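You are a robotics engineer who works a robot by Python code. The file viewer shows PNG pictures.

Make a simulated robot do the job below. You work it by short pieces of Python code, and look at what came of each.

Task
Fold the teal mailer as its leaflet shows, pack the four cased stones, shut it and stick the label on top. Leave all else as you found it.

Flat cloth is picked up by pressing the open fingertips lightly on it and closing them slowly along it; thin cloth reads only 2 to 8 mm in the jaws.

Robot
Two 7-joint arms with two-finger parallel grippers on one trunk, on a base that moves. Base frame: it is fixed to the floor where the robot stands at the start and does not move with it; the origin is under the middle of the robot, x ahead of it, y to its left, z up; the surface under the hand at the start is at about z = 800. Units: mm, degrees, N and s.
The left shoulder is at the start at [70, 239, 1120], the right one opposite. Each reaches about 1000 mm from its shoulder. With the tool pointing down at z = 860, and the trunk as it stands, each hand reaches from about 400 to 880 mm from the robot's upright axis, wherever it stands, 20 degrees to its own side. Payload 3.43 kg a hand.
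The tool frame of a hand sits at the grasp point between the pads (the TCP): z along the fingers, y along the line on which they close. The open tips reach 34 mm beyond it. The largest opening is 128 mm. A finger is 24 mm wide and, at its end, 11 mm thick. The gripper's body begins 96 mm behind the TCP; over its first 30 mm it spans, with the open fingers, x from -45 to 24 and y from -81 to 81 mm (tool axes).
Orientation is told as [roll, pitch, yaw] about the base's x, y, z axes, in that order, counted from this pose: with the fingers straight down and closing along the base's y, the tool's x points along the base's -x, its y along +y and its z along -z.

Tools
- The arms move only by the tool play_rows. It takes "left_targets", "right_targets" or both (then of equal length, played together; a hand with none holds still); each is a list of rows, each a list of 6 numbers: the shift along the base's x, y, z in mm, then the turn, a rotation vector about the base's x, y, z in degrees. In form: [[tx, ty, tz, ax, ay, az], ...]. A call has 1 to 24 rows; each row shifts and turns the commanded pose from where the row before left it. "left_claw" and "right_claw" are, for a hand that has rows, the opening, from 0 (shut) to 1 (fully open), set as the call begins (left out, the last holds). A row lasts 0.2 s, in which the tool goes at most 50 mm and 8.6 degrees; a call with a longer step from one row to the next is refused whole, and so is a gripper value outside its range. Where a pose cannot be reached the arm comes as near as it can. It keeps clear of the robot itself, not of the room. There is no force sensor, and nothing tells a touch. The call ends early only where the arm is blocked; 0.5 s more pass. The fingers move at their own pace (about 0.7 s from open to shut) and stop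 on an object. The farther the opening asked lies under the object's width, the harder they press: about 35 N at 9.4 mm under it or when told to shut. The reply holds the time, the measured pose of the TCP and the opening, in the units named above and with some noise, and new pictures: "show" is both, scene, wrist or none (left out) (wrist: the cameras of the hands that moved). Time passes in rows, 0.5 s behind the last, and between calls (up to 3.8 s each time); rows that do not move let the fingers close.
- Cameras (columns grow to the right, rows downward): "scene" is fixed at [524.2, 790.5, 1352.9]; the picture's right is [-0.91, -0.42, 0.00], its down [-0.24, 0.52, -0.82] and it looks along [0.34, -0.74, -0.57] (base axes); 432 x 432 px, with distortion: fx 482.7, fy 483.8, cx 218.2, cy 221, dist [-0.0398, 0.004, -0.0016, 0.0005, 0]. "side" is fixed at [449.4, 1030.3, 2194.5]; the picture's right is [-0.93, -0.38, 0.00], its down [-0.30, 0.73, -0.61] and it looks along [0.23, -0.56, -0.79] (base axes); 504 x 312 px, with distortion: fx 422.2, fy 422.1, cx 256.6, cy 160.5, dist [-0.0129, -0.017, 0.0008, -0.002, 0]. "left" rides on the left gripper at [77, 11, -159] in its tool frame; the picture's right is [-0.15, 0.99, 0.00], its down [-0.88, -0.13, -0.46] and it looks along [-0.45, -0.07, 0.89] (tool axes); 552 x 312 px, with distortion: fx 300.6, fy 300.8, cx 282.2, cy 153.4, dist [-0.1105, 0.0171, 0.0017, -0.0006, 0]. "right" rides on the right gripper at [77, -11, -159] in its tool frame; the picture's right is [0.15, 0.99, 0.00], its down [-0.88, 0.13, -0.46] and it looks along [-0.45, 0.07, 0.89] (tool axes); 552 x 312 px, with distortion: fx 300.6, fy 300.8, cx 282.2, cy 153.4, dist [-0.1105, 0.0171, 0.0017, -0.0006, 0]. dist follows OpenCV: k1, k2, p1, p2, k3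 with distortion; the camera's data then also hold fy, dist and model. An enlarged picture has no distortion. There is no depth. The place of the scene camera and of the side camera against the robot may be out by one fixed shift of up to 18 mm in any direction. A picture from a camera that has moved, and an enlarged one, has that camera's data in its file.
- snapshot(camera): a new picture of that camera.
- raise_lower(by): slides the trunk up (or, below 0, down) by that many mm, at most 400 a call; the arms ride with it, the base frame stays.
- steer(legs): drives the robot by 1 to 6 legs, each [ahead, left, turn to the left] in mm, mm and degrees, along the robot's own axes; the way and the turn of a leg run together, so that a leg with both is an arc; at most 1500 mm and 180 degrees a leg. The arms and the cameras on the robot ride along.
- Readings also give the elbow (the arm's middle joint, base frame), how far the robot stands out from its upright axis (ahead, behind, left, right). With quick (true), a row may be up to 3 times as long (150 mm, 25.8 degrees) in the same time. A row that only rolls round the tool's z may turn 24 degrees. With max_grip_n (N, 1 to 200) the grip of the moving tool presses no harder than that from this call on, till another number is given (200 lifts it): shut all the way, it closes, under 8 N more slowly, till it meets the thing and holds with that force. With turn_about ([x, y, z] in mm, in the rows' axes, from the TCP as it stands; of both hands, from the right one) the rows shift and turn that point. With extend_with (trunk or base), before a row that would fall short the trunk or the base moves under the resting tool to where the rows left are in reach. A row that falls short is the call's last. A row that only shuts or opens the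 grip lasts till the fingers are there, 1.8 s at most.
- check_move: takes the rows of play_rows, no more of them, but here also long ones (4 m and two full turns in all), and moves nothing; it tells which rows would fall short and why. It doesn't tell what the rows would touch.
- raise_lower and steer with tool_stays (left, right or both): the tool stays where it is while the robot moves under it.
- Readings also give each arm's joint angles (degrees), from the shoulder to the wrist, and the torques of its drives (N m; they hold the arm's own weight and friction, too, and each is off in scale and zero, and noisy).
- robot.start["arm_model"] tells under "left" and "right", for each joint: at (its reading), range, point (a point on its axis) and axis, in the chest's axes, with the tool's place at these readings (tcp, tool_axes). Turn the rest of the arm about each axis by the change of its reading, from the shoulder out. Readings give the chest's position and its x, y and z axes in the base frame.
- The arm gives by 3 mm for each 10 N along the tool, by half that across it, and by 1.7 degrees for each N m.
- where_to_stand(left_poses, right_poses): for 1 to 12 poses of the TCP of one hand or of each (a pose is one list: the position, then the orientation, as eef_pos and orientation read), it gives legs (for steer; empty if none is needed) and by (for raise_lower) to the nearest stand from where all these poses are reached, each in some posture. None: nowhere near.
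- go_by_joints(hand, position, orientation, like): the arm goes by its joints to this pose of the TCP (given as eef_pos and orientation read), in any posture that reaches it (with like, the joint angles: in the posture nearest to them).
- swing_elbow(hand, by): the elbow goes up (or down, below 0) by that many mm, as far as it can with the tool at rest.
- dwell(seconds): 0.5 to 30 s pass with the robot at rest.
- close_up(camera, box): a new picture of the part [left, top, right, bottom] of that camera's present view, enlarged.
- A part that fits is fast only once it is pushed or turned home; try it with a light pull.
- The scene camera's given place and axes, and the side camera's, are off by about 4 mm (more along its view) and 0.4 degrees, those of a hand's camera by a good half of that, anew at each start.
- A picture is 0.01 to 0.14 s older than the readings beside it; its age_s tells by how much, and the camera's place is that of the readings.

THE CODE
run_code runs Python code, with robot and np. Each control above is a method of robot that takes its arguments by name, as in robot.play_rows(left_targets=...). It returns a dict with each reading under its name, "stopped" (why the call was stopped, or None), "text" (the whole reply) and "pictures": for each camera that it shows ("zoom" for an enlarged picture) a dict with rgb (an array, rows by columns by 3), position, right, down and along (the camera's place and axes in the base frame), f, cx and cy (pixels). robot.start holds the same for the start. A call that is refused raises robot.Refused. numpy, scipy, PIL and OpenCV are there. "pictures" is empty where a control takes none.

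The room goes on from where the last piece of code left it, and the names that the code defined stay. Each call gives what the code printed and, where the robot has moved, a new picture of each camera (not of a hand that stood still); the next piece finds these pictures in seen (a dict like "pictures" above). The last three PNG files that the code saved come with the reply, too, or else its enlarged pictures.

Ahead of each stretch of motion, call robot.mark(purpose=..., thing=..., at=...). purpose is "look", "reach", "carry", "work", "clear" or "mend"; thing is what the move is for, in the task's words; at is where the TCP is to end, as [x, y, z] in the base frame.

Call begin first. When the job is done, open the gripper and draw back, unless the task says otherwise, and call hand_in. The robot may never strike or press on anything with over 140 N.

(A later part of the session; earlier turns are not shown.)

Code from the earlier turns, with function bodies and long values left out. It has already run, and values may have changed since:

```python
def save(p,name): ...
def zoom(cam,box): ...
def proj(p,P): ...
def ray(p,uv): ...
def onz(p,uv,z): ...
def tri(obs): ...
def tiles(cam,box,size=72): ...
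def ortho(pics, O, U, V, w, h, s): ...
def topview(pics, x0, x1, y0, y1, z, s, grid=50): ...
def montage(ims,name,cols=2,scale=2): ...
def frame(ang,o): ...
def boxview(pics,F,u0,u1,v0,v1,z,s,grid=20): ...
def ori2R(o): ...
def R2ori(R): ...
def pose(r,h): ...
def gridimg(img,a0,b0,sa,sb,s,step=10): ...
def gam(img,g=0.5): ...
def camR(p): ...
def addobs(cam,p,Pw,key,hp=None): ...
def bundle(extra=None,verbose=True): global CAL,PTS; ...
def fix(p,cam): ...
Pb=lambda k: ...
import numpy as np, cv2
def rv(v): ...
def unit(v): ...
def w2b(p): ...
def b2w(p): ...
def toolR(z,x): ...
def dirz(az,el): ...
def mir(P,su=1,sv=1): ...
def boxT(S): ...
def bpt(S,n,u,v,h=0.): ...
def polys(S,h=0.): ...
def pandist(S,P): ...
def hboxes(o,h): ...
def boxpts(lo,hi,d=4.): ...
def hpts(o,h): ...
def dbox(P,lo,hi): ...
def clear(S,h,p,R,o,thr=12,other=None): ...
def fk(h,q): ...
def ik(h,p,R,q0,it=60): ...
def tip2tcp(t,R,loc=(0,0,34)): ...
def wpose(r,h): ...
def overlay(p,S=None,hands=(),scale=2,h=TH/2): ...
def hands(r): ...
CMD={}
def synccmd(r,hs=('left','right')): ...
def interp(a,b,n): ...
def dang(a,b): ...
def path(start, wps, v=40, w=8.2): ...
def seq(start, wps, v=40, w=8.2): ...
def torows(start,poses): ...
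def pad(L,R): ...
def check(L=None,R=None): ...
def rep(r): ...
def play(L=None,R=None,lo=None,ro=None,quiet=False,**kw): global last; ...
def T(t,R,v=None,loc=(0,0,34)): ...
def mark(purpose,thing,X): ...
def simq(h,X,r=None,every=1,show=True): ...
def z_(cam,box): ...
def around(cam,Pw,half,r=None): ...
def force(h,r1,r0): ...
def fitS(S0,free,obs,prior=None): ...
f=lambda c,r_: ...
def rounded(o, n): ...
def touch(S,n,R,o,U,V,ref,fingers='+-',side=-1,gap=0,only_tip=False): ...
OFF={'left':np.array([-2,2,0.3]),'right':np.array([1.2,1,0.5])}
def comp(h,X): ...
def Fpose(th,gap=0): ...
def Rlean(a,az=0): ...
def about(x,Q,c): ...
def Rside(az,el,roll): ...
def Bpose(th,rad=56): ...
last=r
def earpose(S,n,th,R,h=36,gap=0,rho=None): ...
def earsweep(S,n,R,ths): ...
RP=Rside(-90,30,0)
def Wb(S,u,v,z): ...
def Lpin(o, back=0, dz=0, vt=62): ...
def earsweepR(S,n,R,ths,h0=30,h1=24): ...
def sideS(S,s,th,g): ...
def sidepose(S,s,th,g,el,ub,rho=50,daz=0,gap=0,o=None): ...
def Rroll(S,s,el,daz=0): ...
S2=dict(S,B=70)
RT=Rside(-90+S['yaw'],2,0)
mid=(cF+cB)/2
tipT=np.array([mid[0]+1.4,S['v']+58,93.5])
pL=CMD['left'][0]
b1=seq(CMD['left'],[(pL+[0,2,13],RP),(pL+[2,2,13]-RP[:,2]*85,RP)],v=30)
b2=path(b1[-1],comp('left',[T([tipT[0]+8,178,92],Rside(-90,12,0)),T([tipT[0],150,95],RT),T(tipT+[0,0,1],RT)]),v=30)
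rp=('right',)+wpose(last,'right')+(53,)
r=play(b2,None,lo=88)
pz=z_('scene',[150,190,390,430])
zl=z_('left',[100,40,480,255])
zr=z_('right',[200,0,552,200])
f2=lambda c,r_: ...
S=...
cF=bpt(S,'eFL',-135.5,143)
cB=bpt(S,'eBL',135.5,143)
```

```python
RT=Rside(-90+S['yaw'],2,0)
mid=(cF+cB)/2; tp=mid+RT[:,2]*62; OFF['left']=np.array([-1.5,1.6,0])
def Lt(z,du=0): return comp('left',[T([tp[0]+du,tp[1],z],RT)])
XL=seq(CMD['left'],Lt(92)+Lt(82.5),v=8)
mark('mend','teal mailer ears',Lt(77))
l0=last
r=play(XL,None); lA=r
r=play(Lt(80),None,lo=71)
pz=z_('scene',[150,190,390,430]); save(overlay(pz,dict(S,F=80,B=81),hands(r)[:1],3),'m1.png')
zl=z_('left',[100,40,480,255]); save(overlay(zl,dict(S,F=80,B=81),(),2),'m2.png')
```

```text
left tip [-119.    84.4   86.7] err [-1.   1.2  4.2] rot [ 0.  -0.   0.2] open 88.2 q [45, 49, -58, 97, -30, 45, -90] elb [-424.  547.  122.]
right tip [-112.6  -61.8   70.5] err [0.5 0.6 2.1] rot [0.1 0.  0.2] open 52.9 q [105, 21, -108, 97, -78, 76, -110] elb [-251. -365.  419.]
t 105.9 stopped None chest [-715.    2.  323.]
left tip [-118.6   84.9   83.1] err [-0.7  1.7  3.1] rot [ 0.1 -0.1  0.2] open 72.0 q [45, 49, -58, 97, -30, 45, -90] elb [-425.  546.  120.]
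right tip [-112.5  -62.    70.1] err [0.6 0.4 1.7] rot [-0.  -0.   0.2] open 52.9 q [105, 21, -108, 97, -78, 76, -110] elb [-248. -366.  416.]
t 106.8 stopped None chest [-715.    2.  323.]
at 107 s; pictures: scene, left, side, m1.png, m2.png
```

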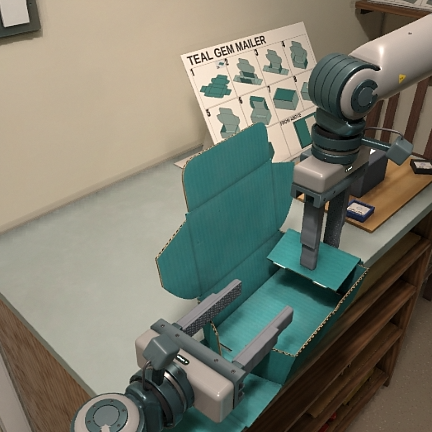

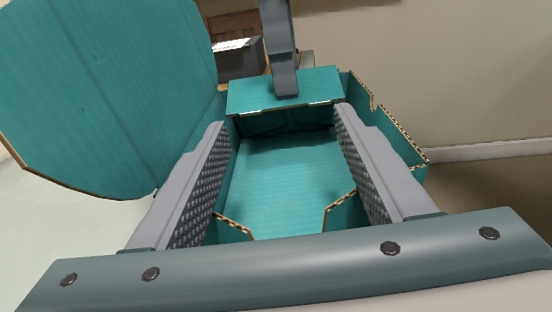

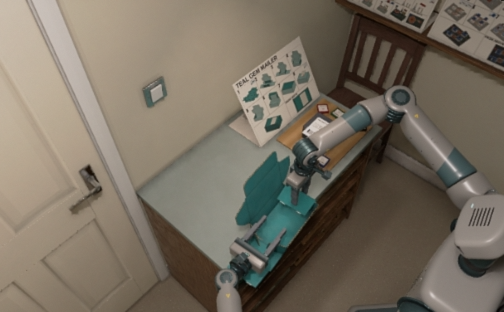

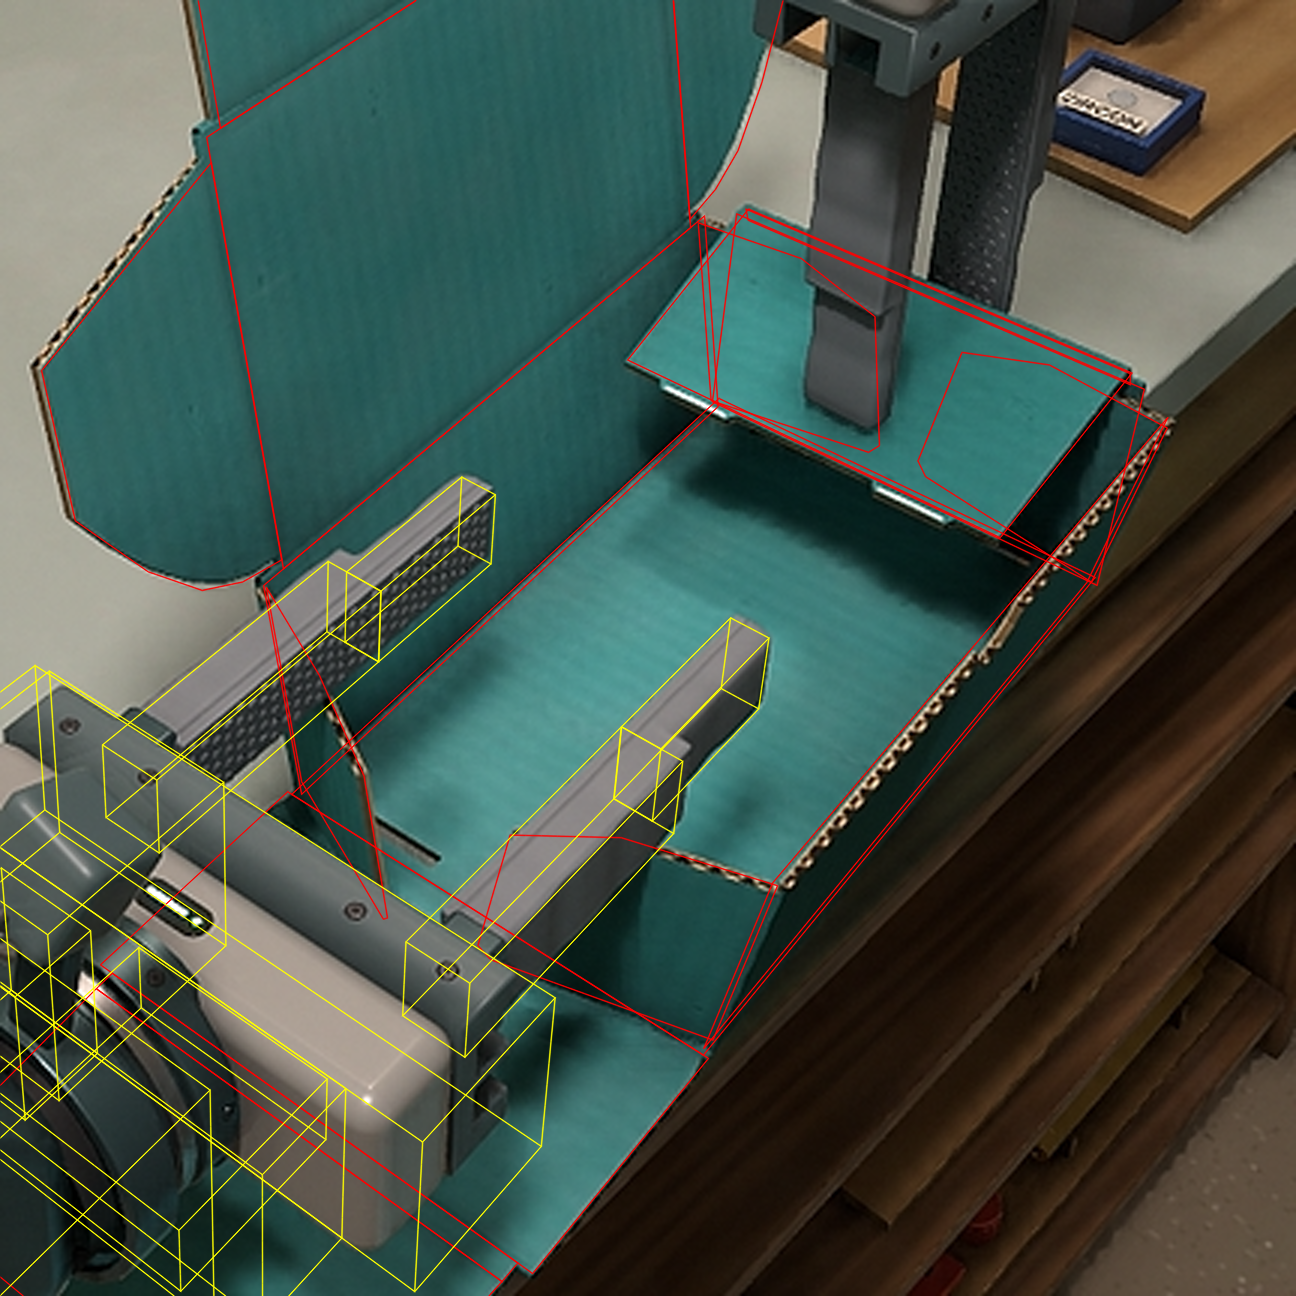

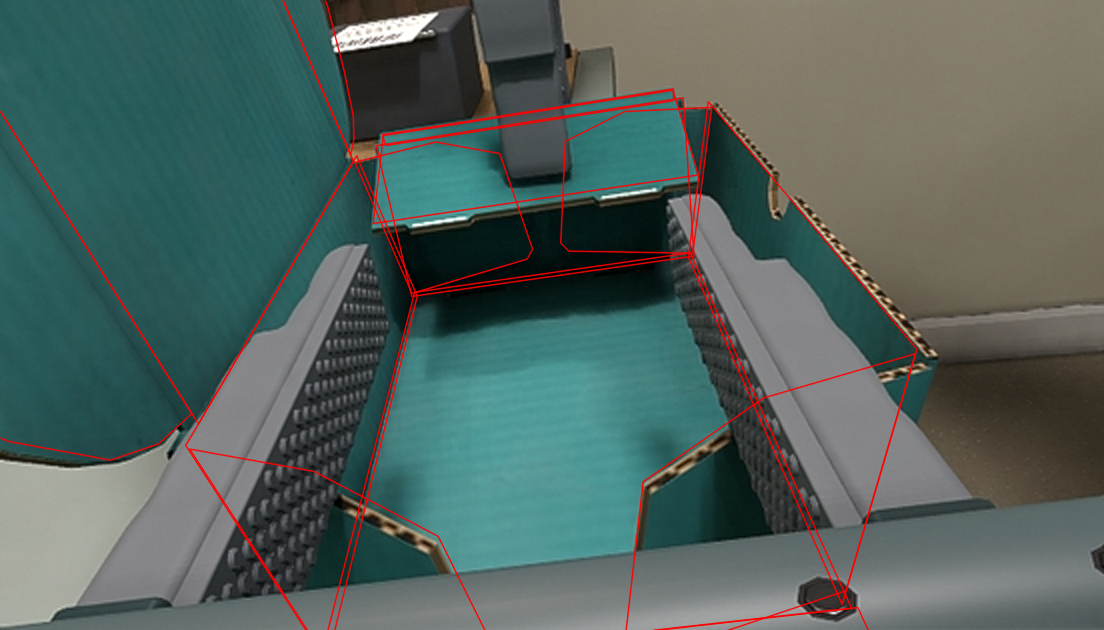

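```python
r=play(Lt(77.8),None,lo=62,quiet=True)
r=play(Lt(76),None,lo=52)
S.update(F=87,B=87.5)
pz=z_('scene',[150,190,390,430]); save(overlay(pz,S,(),3),'m1.png')
zl=z_('left',[100,40,480,255]); save(overlay(zl,S,(),2),'m2.png')
zr=z_('right',[200,0,552,200]); save(overlay(zr,S,(),2),'m3.png')
```

```text
left tip [-118.6   83.7   82.1] err [-0.6  0.6  6.1] rot [ 0.1 -0.2  0.2] open 51.1 q [45, 49, -58, 96, -30, 45, -91] elb [-424.  547.  119.]
right tip [-112.5  -62.1   70.1] err [0.6 0.3 1.7] rot [-0.  -0.   0.2] open 52.9 q [105, 21, -108, 97, -78, 76, -110] elb [-250. -367.  417.]
t 107.9 stopped None chest [-715.    2.  323.]
at 108 s; pictures: scene, left, side, m1.png, m2.png, m3.png
```

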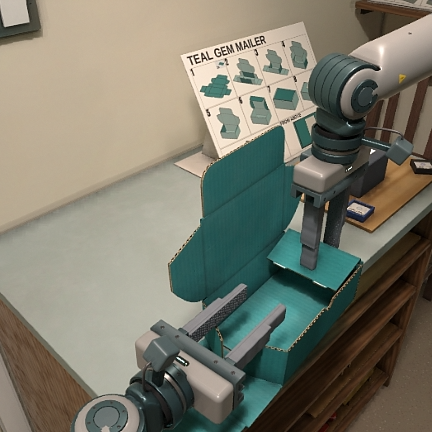

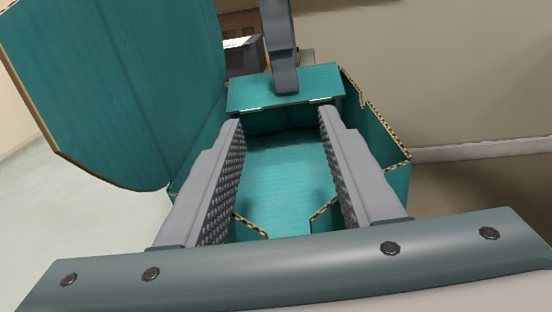

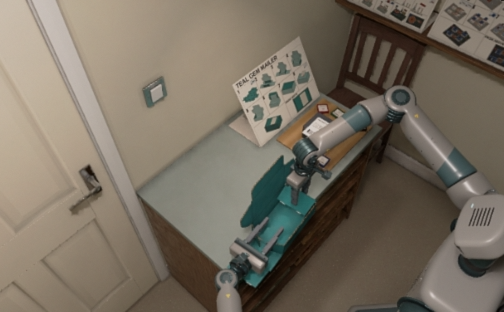

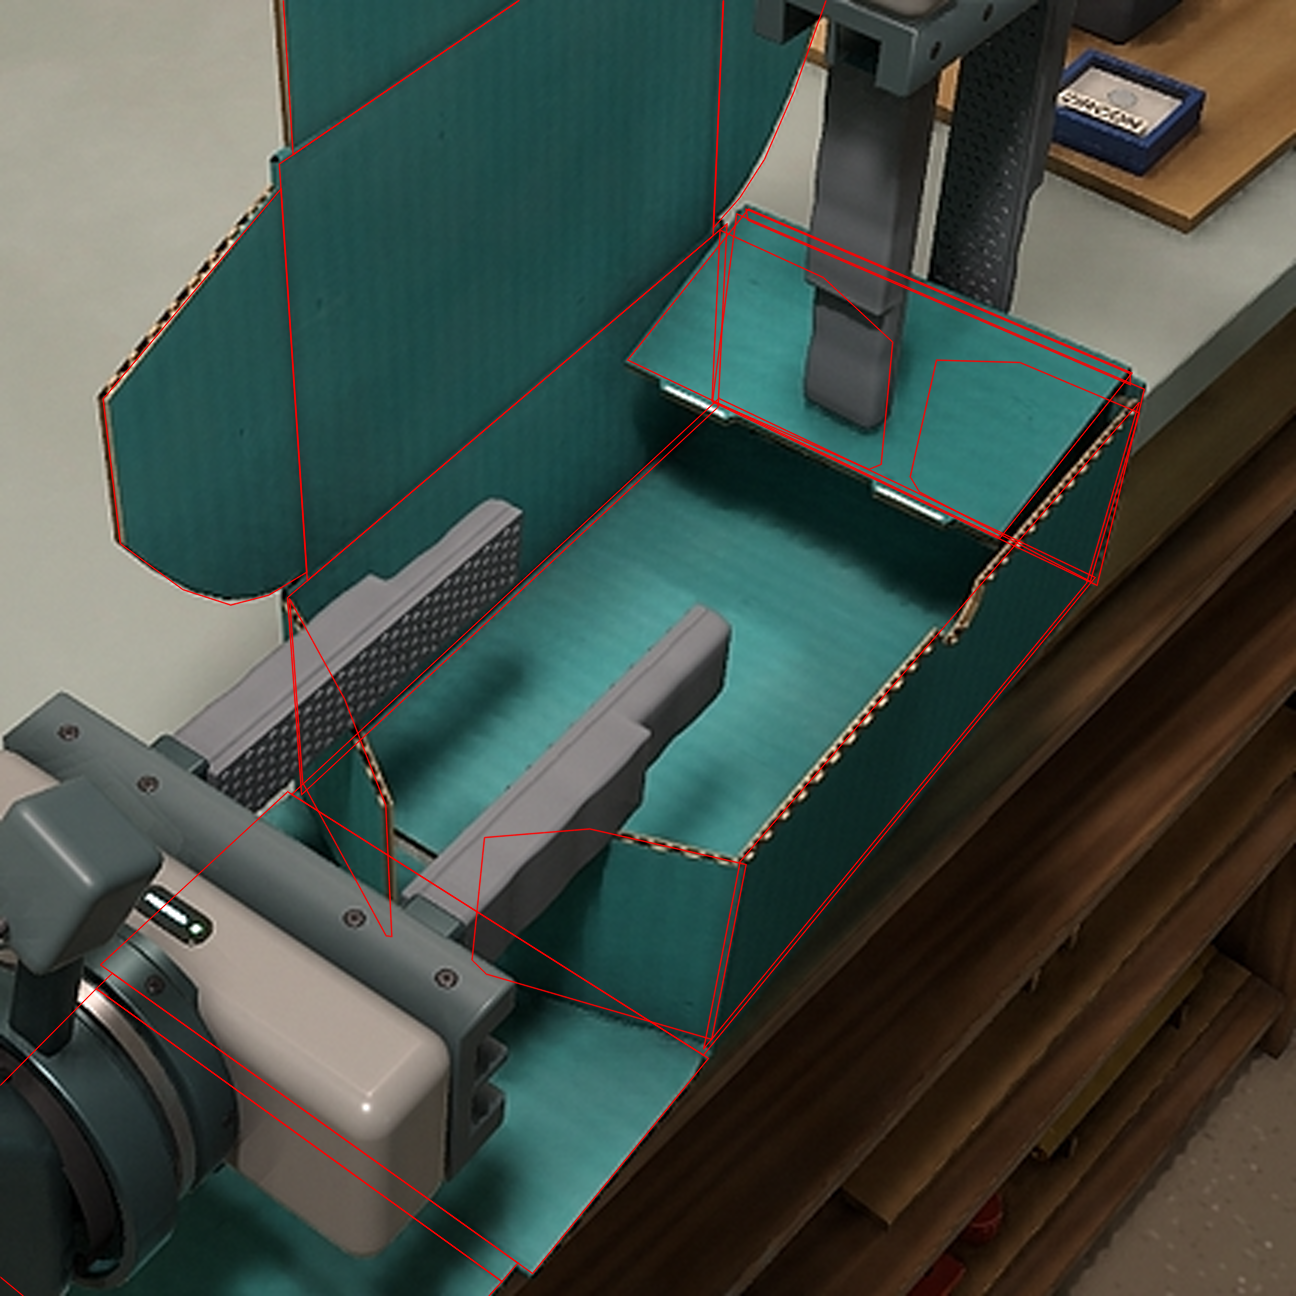

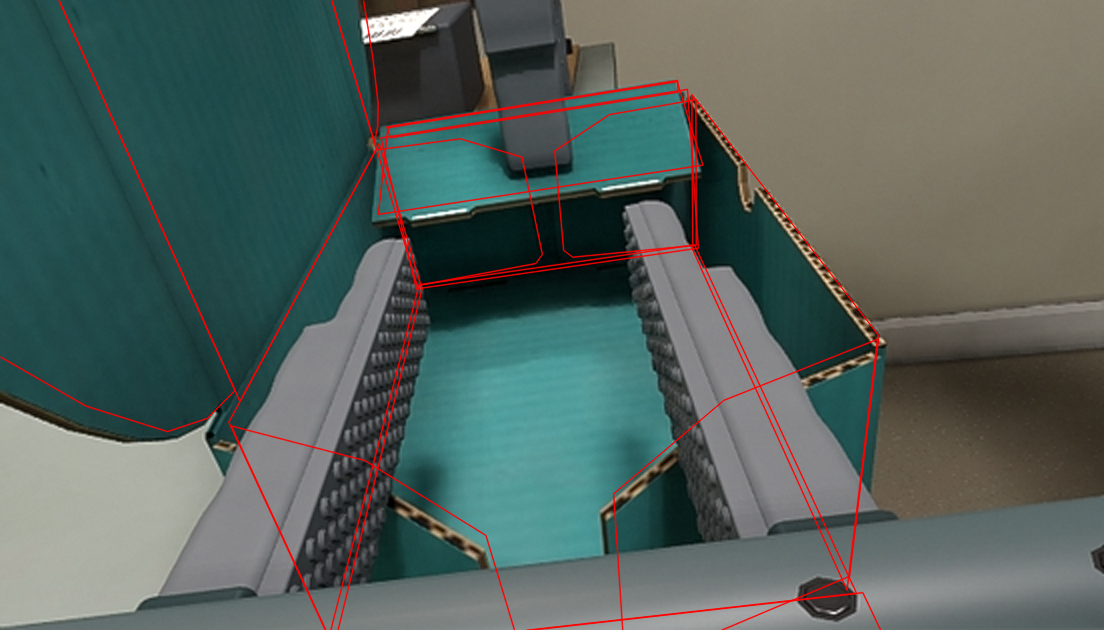

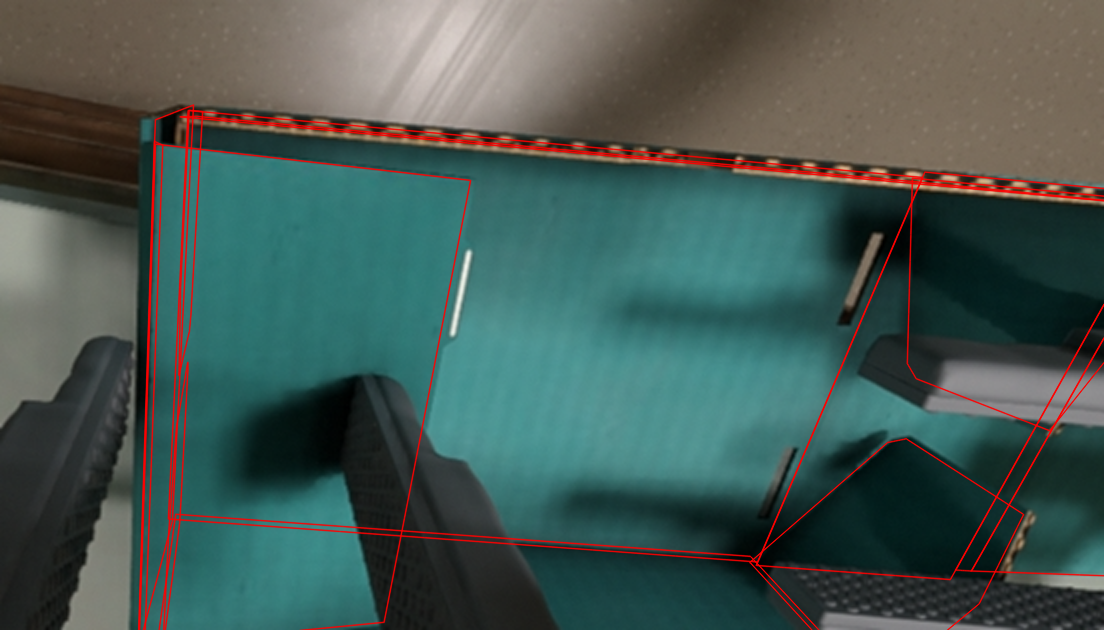

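```python
RV=Rroll(S,'R',90)
def Rs(S,wout,o,z,ub=-5,s='R',R=None):  # outer pad at wout
    sg=-1 if s=='R' else 1
    return T(Wb(S,ub,sg*(wout-o/2),z),RV if R is None else R)
OFF['right']=np.array([0.5,0.8,1.2])
XR=seq(CMD['right'],comp('right',[Rs(S,112.5,53,62),Rs(S,112.5,53,37)]),v=9)
mark('work','teal mailer right side wall',XR)
r=play(None,XR)
S.update(oR=89,sR=60,iR=77)
pz=z_('scene',[240,180,400,340]); save(overlay(pz,S,(),3),'m1.png')
zr=z_('right',[150,0,430,158]); save(overlay(zr,None,(),2),'m3.png')
```

```text
left tip [-118.5   83.8   81.9] err [-0.5  0.6  6. ] rot [ 0.2 -0.3  0.1] open 51.1 q [45, 49, -58, 96, -30, 45, -91] elb [-424.  547.  119.]
right tip [-111.7  -60.5   36.9] err [-0.   0.6  1.1] rot [ 0.1 -0.1  0. ] open 52.8 q [102, 21, -109, 96, -80, 74, -113] elb [-244. -360.  395.]
t 109.1 stopped None chest [-715.    2.  323.]
at 109 s; pictures: scene, right, side, m1.png, m3.png
```

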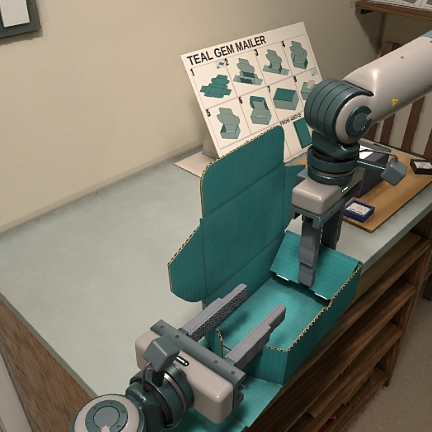

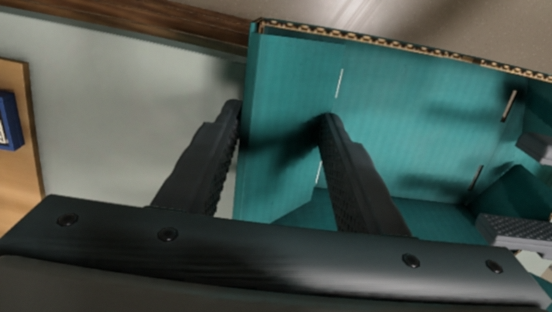

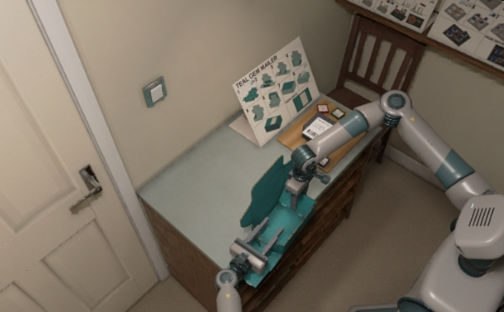

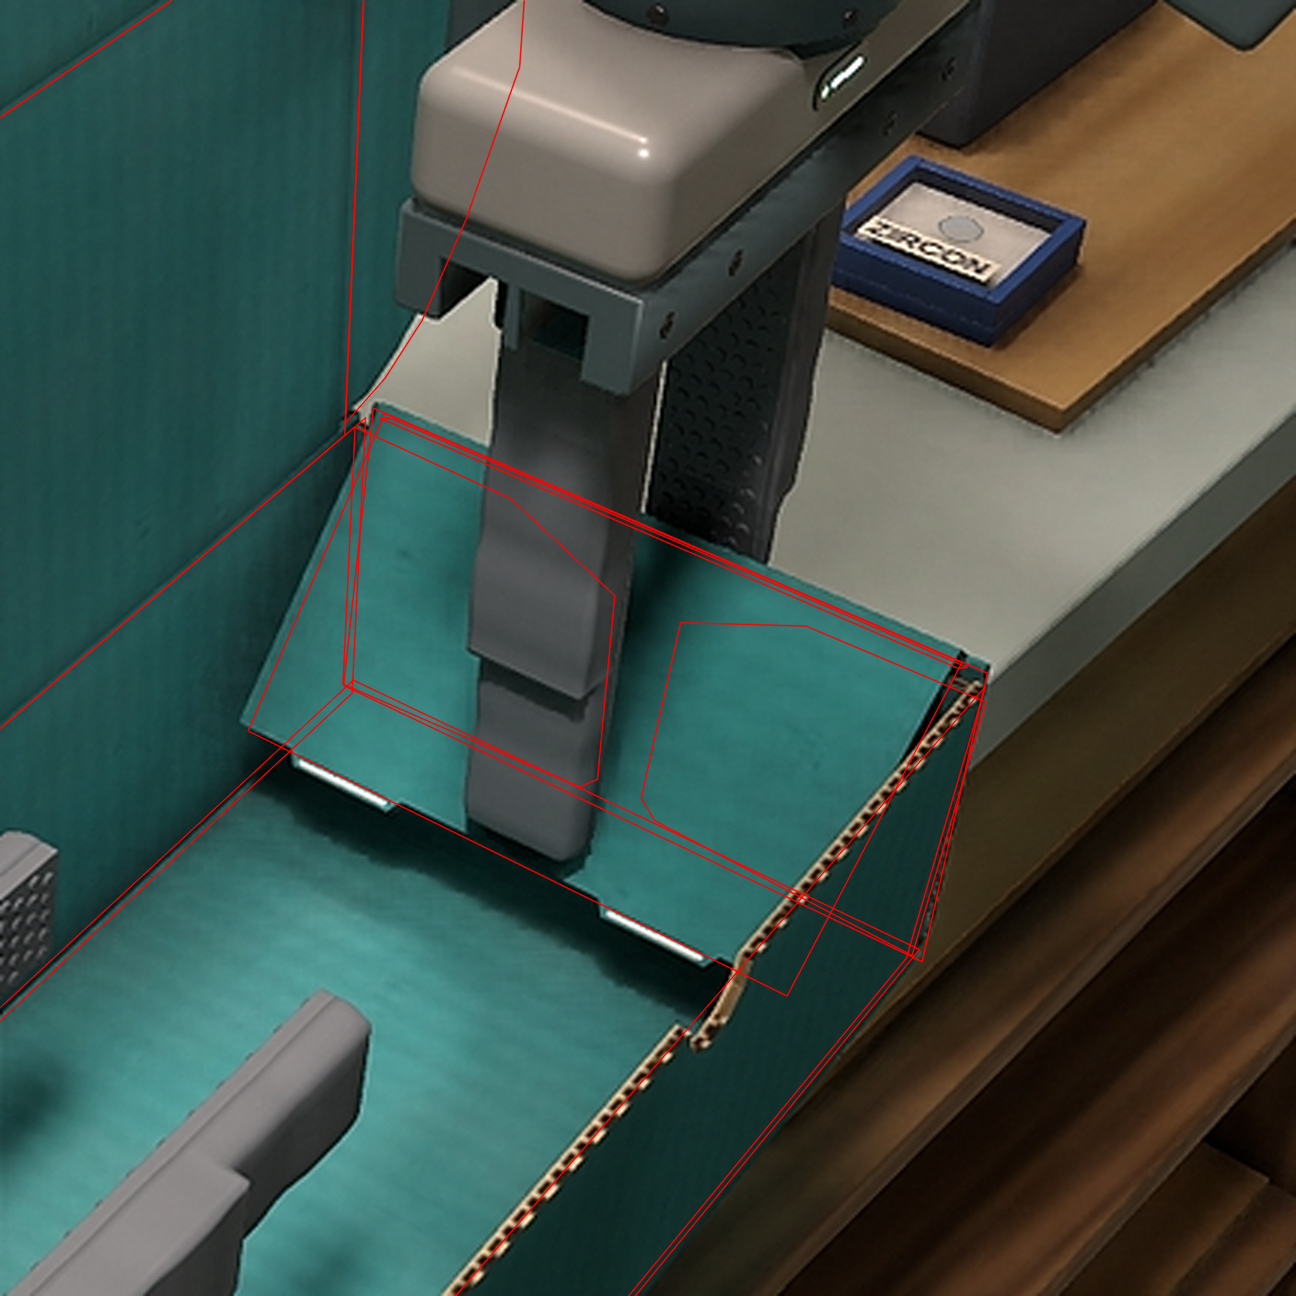

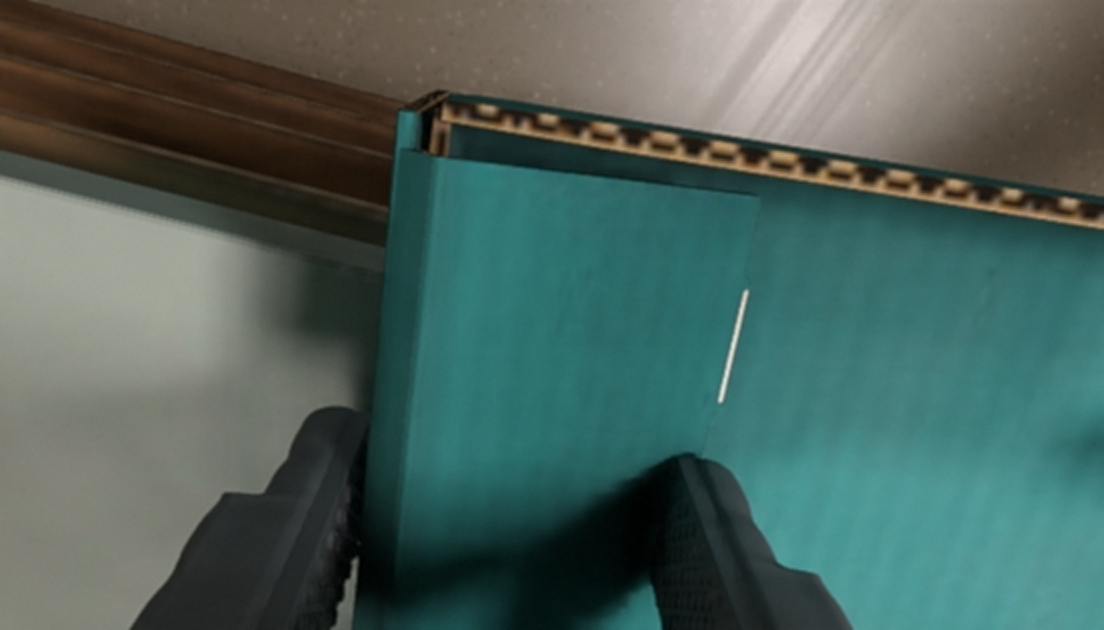

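```python
for o,z in((44,34),(35,31),(26,28),(18,27)):
    r=play(None,comp('right',[Rs(S,112.3 if o>18 else 111.5,o,z)]),ro=o,quiet=o>18)
S.update(oR=89.5,sR=78,iR=90)
pz=z_('scene',[260,210,380,330]); save(overlay(pz,S,(),3),'m1.png')
zr=z_('right',[190,0,400,120]); save(overlay(zr,None,(),2),'m3.png')
zl=z_('left',[215,50,375,140]); save(gam(overlay(zl,None,(),2),0.7),'m2.png')
```

```text
left tip [-118.4   83.7   81.9] err [-0.5  0.5  6. ] rot [ 0.2 -0.4  0.3] open 51.1 q [45, 49, -58, 96, -30, 45, -91] elb [-425.  543.  116.]
right tip [-108.8  -74.9   27.6] err [1.3 2.7 1.8] rot [-0.1 -0.2  0.1] open 17.8 q [101, 22, -110, 97, -82, 74, -114] elb [-249. -372.  389.]
t 112.8 stopped None chest [-715.    2.  323.]
at 113 s; pictures: scene, right, side, m1.png, m3.png, m2.png
```

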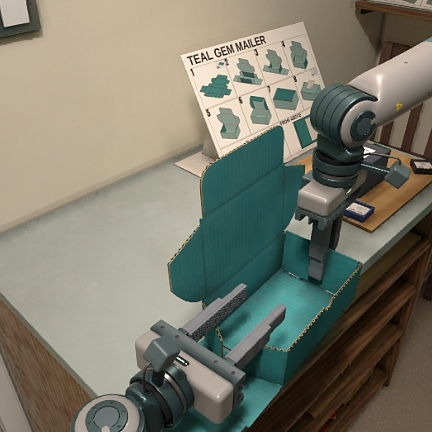

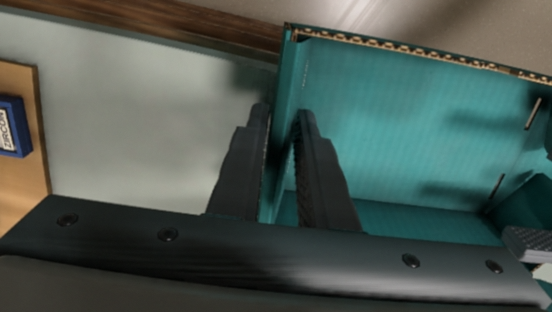

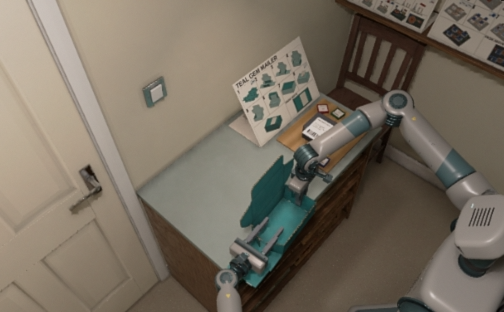

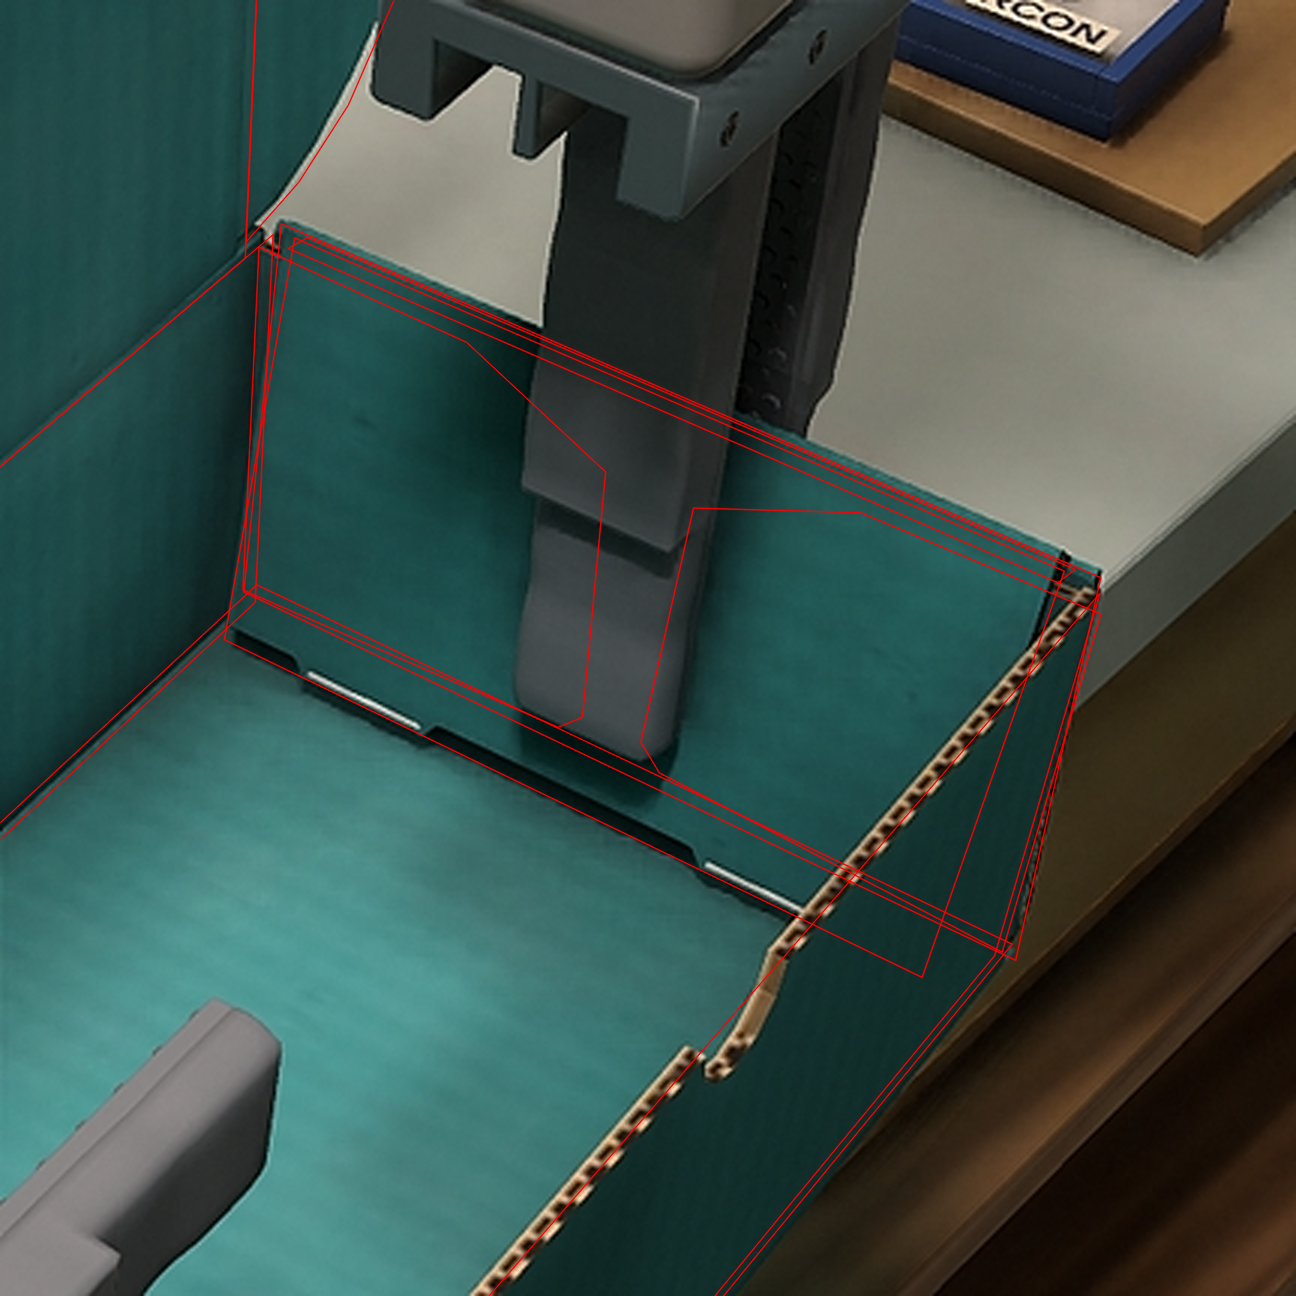

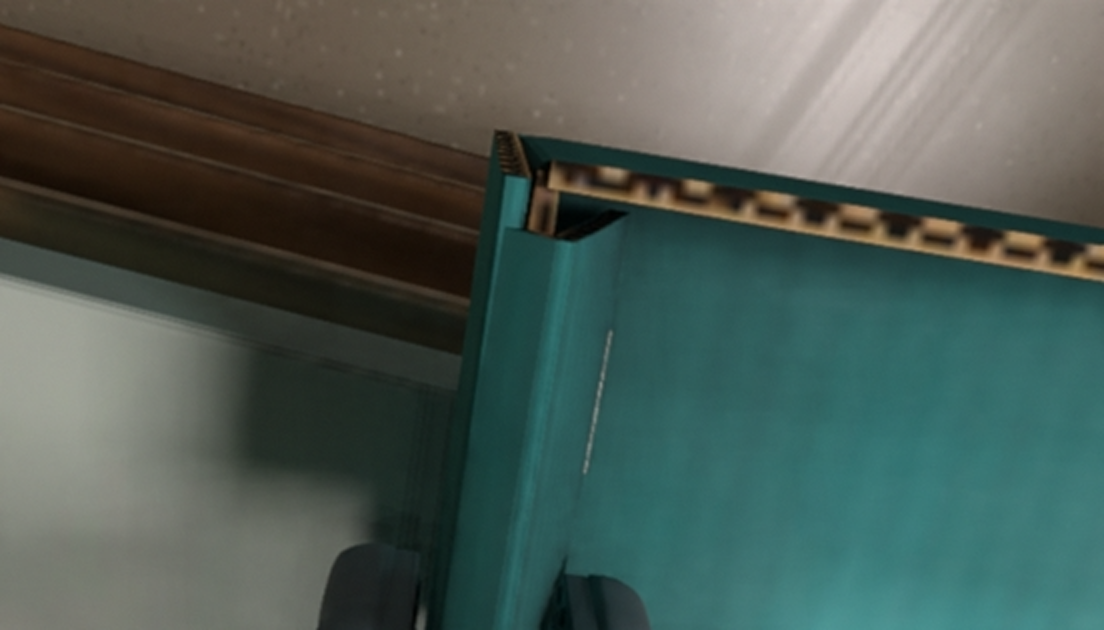

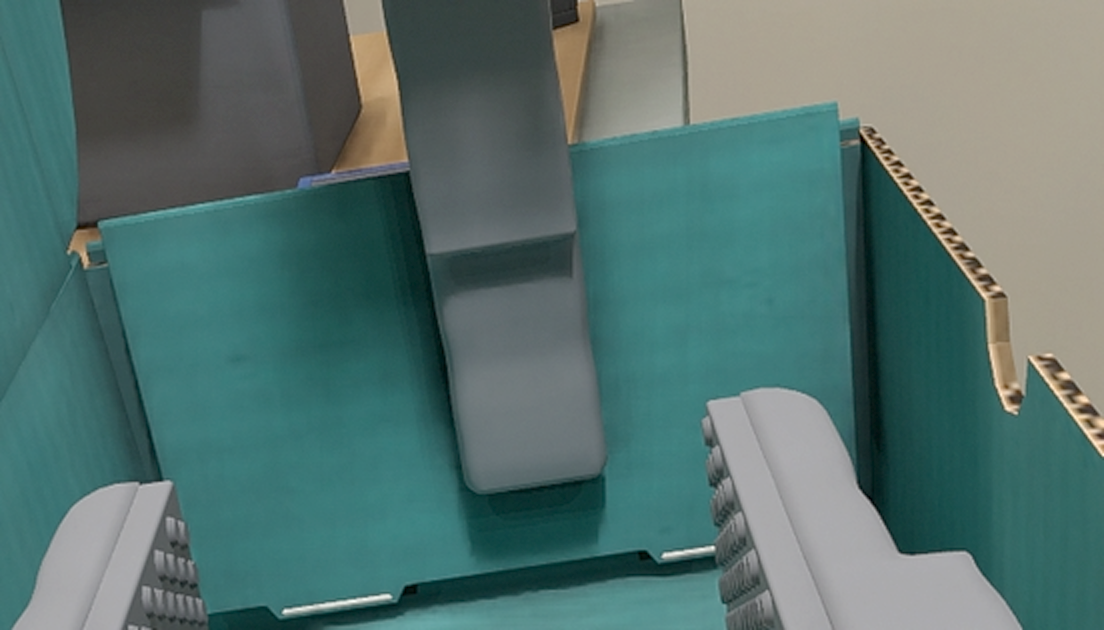

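```python
import inspect
pr=z_('right',[0,0,552,312]); ps=z_('scene',[90,170,350,432]); pl=z_('left',[0,0,552,312])
print(pr['rgb'].shape,ps['rgb'].shape)
from PIL import Image
Image.fromarray(gam(pr['rgb']) if False else pr['rgb']).resize((pr['rgb'].shape[1]*1,pr['rgb'].shape[0]*1)).save('m1.png')
Image.fromarray(overlay(ps,S,[],2)).save('m2.png')
Image.fromarray(pl['rgb']).save('m3.png')
rep(last)
```

```text
(315, 552, 3) (432, 432, 3)
left tip [-118.4   83.7   81.9] err [-0.5  0.5  6. ] rot [ 0.2 -0.4  0.3] open 51.1 q [45, 49, -58, 96, -30, 45, -91] elb [-425.  543.  116.]
right tip [-108.8  -74.9   27.6] err [1.3 2.7 1.8] rot [-0.1 -0.2  0.1] open 17.8 q [101, 22, -110, 97, -82, 74, -114] elb [-249. -372.  389.]
t 112.8 stopped None chest [-715.    2.  323.]
at 113 s; pictures: m1.png, m2.png, m3.png
```

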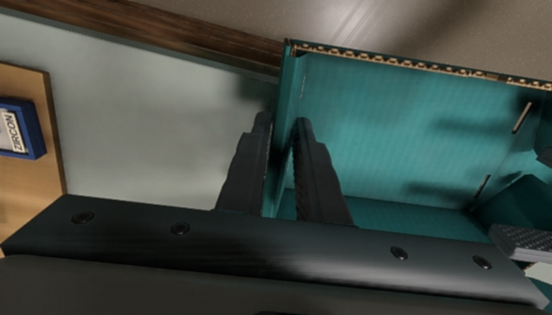

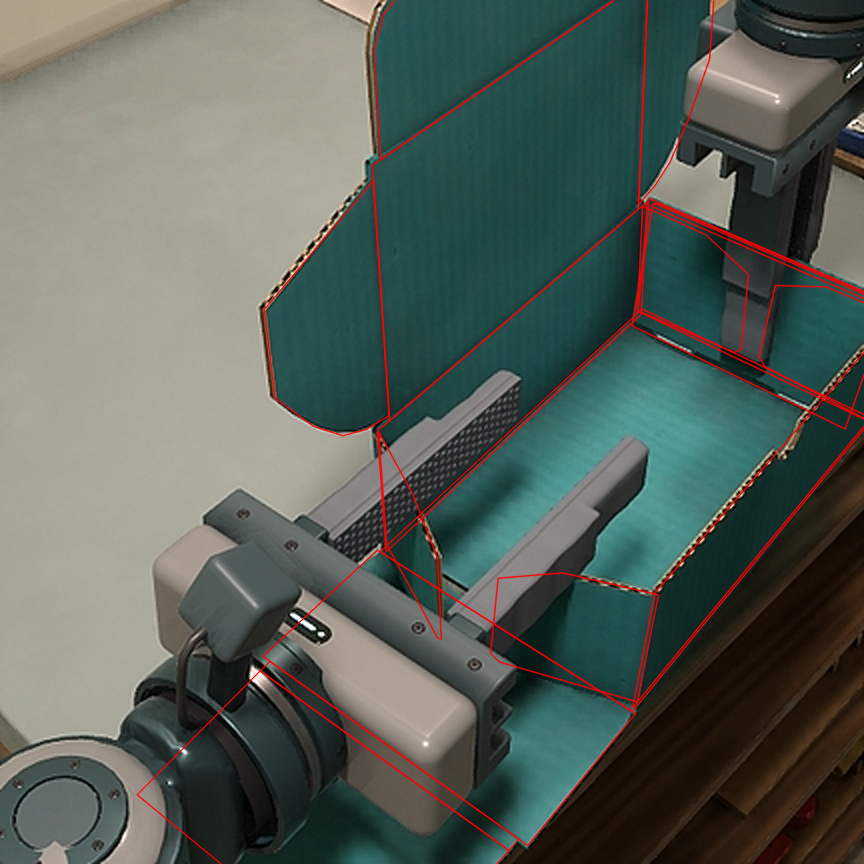

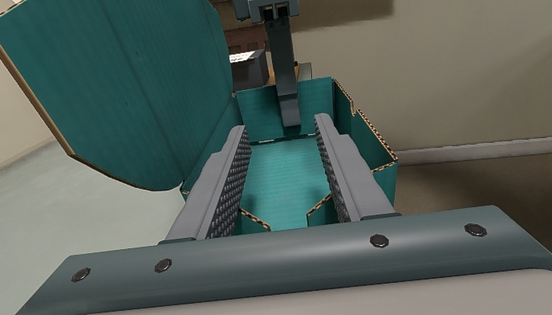

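```python
def tabs():
    a=around('scene',Wb(S,0,-100,25),42); b=around('left',Wb(S,0,-100,25),40); c=around('right',Wb(S,-35,-100,25),70)
    return a,b,c
a0,b0,c0=tabs()
r0=last
X=comp('right',[Rs(S,111.0,11,26)])
mark('work','right inner wall of the mailer',X)
play(R=X+[X[-1]],ro=11)
a,b,c=tabs()
print(force('right',last,r0),force('left',last,r0))
def hs(*ims,h=432):
    return np.hstack([cv2.resize(i,(int(i.shape[1]*h/i.shape[0]),h),interpolation=cv2.INTER_CUBIC) for i in ims])
Image.fromarray(hs(a0['rgb'],a['rgb'],h=600)).save('m1.png');Image.fromarray(np.vstack([hs(b0['rgb'],c0['rgb']),hs(b['rgb'],c['rgb'])])).save('m2.png')
```

```text
left tip [-118.4   83.6   82. ] err [-0.5  0.4  6. ] rot [ 0.1 -0.3  0.3] open 51.5 q [45, 49, -58, 96, -30, 45, -91] elb [-425.  543.  116.]
right tip [-109.6  -75.7   27.8] err [0.3 5.  3. ] rot [ 0.  -0.1  0.2] open 12.8 q [101, 23, -110, 97, -82, 74, -114] elb [-248. -375.  389.]
t 113.3 stopped None chest [-715.    2.  323.]
[ 0.4 -3.8  0. ] [-0.7  1.5 -0.6]
at 114 s; pictures: scene, right, side, m1.png, m2.png
```

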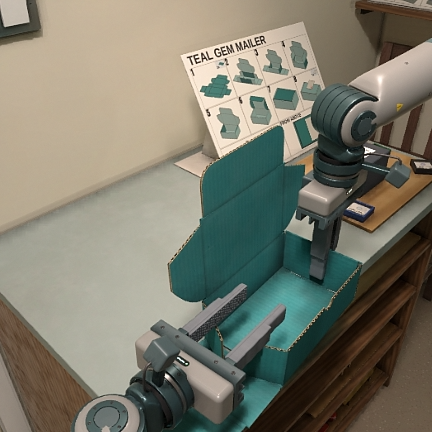

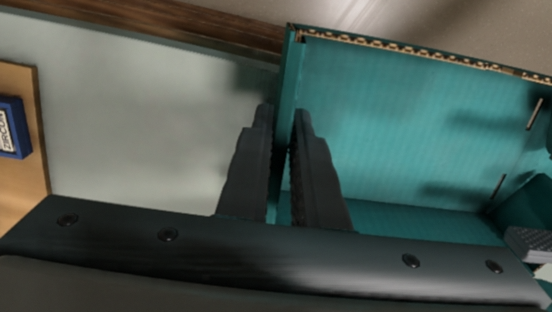

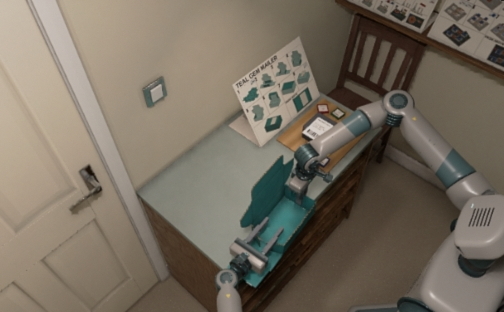

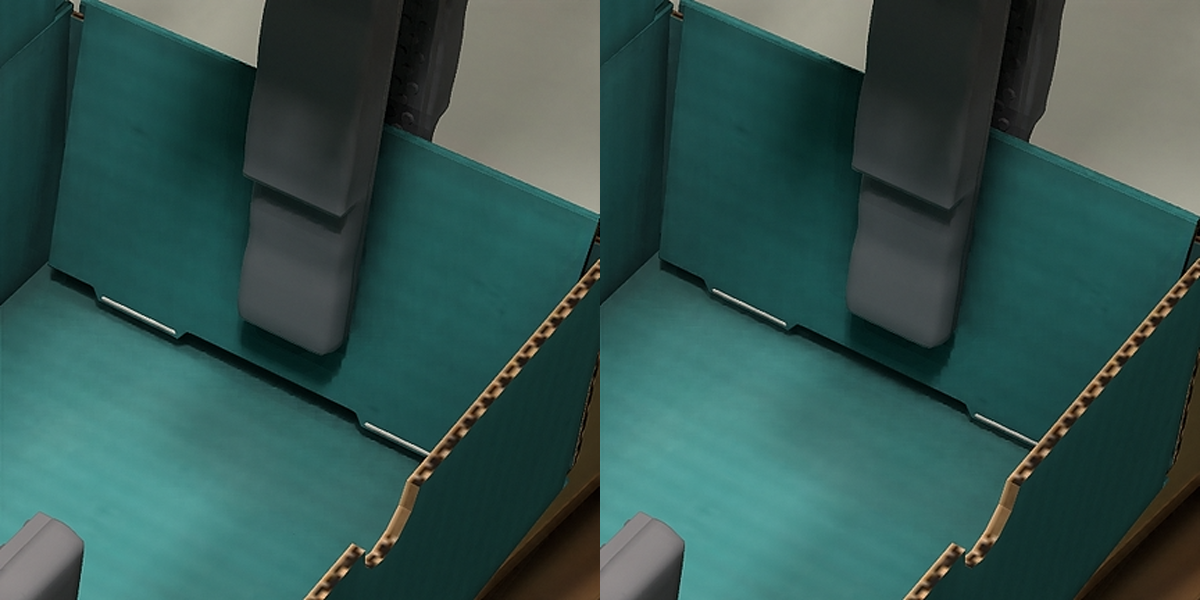

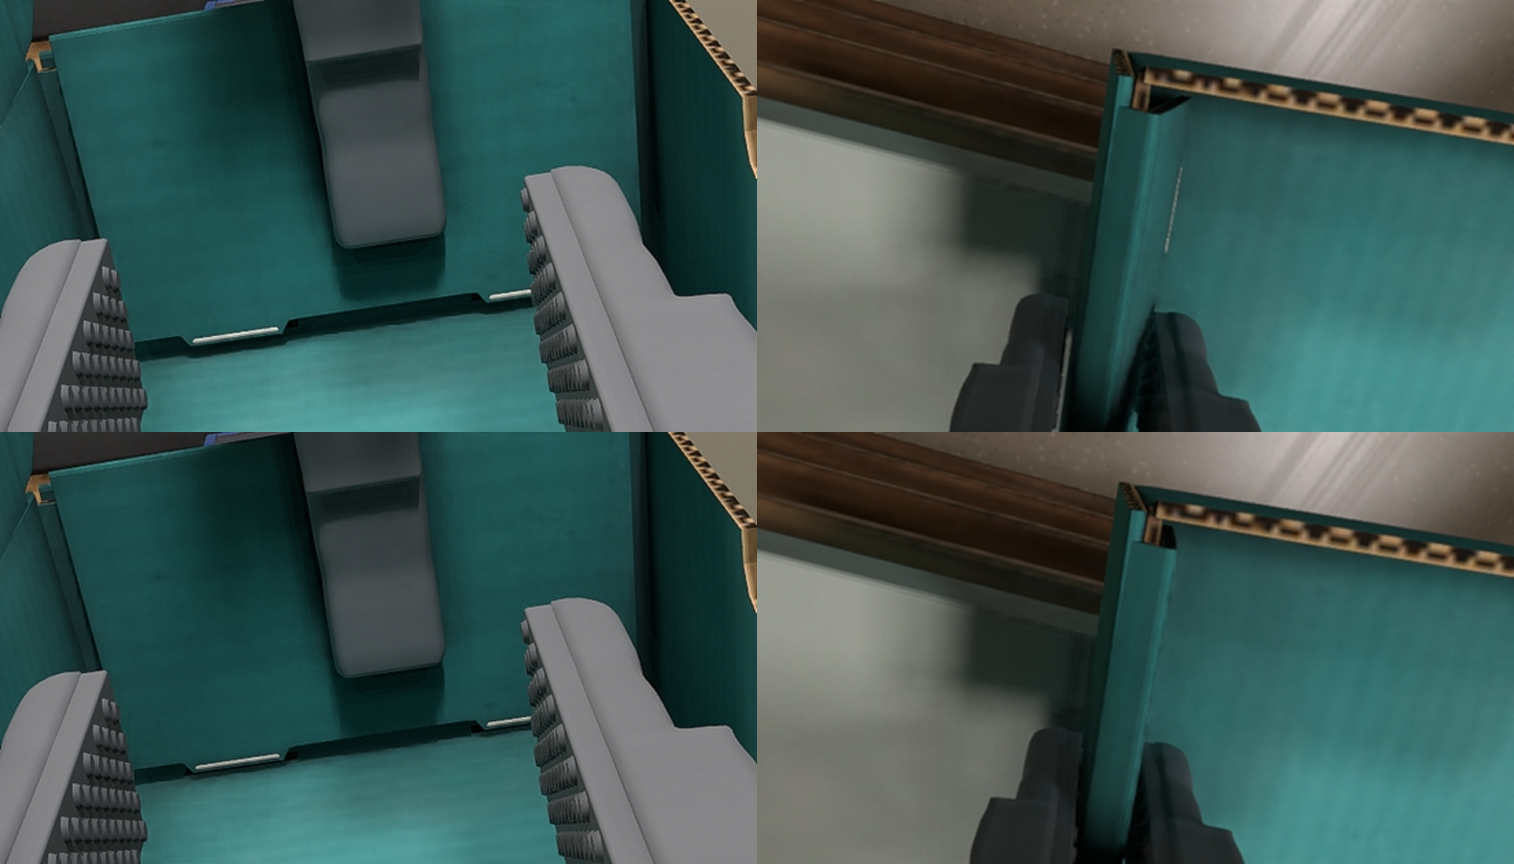

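```python
r=robot.snapshot(camera='right'); print(r.keys()); print(r['text'][:1500])
```

```text
dict_keys(['stopped', 'text', 'taken', 'pictures'])
taken
at 114 s; pictures: none, as the robot has not moved
```

```python
pr=z_('right',[200,0,400,200*312/552+40]); print(b2w(pr['position']), b2w(fix(seen['right'],'right')['position']), b2w(c['position']))
print(wpose(last,'right')[0]+wpose(last,'right')[1]@np.array([77,-11,-159.]))
ps=around('scene',Wb(S,0,-100,40),60)
Image.fromarray(overlay(pr,S,[],2)).save('m1.png');Image.fromarray(overlay(ps,S,[],2)).save('m2.png')
```

```text
[-182.34  -96.07  219.72] [-182.34  -96.07  219.72] [-182.34  -96.07  219.72]
[-185.5   -94.02  220.67]
at 114 s; pictures: m1.png, m2.png
```

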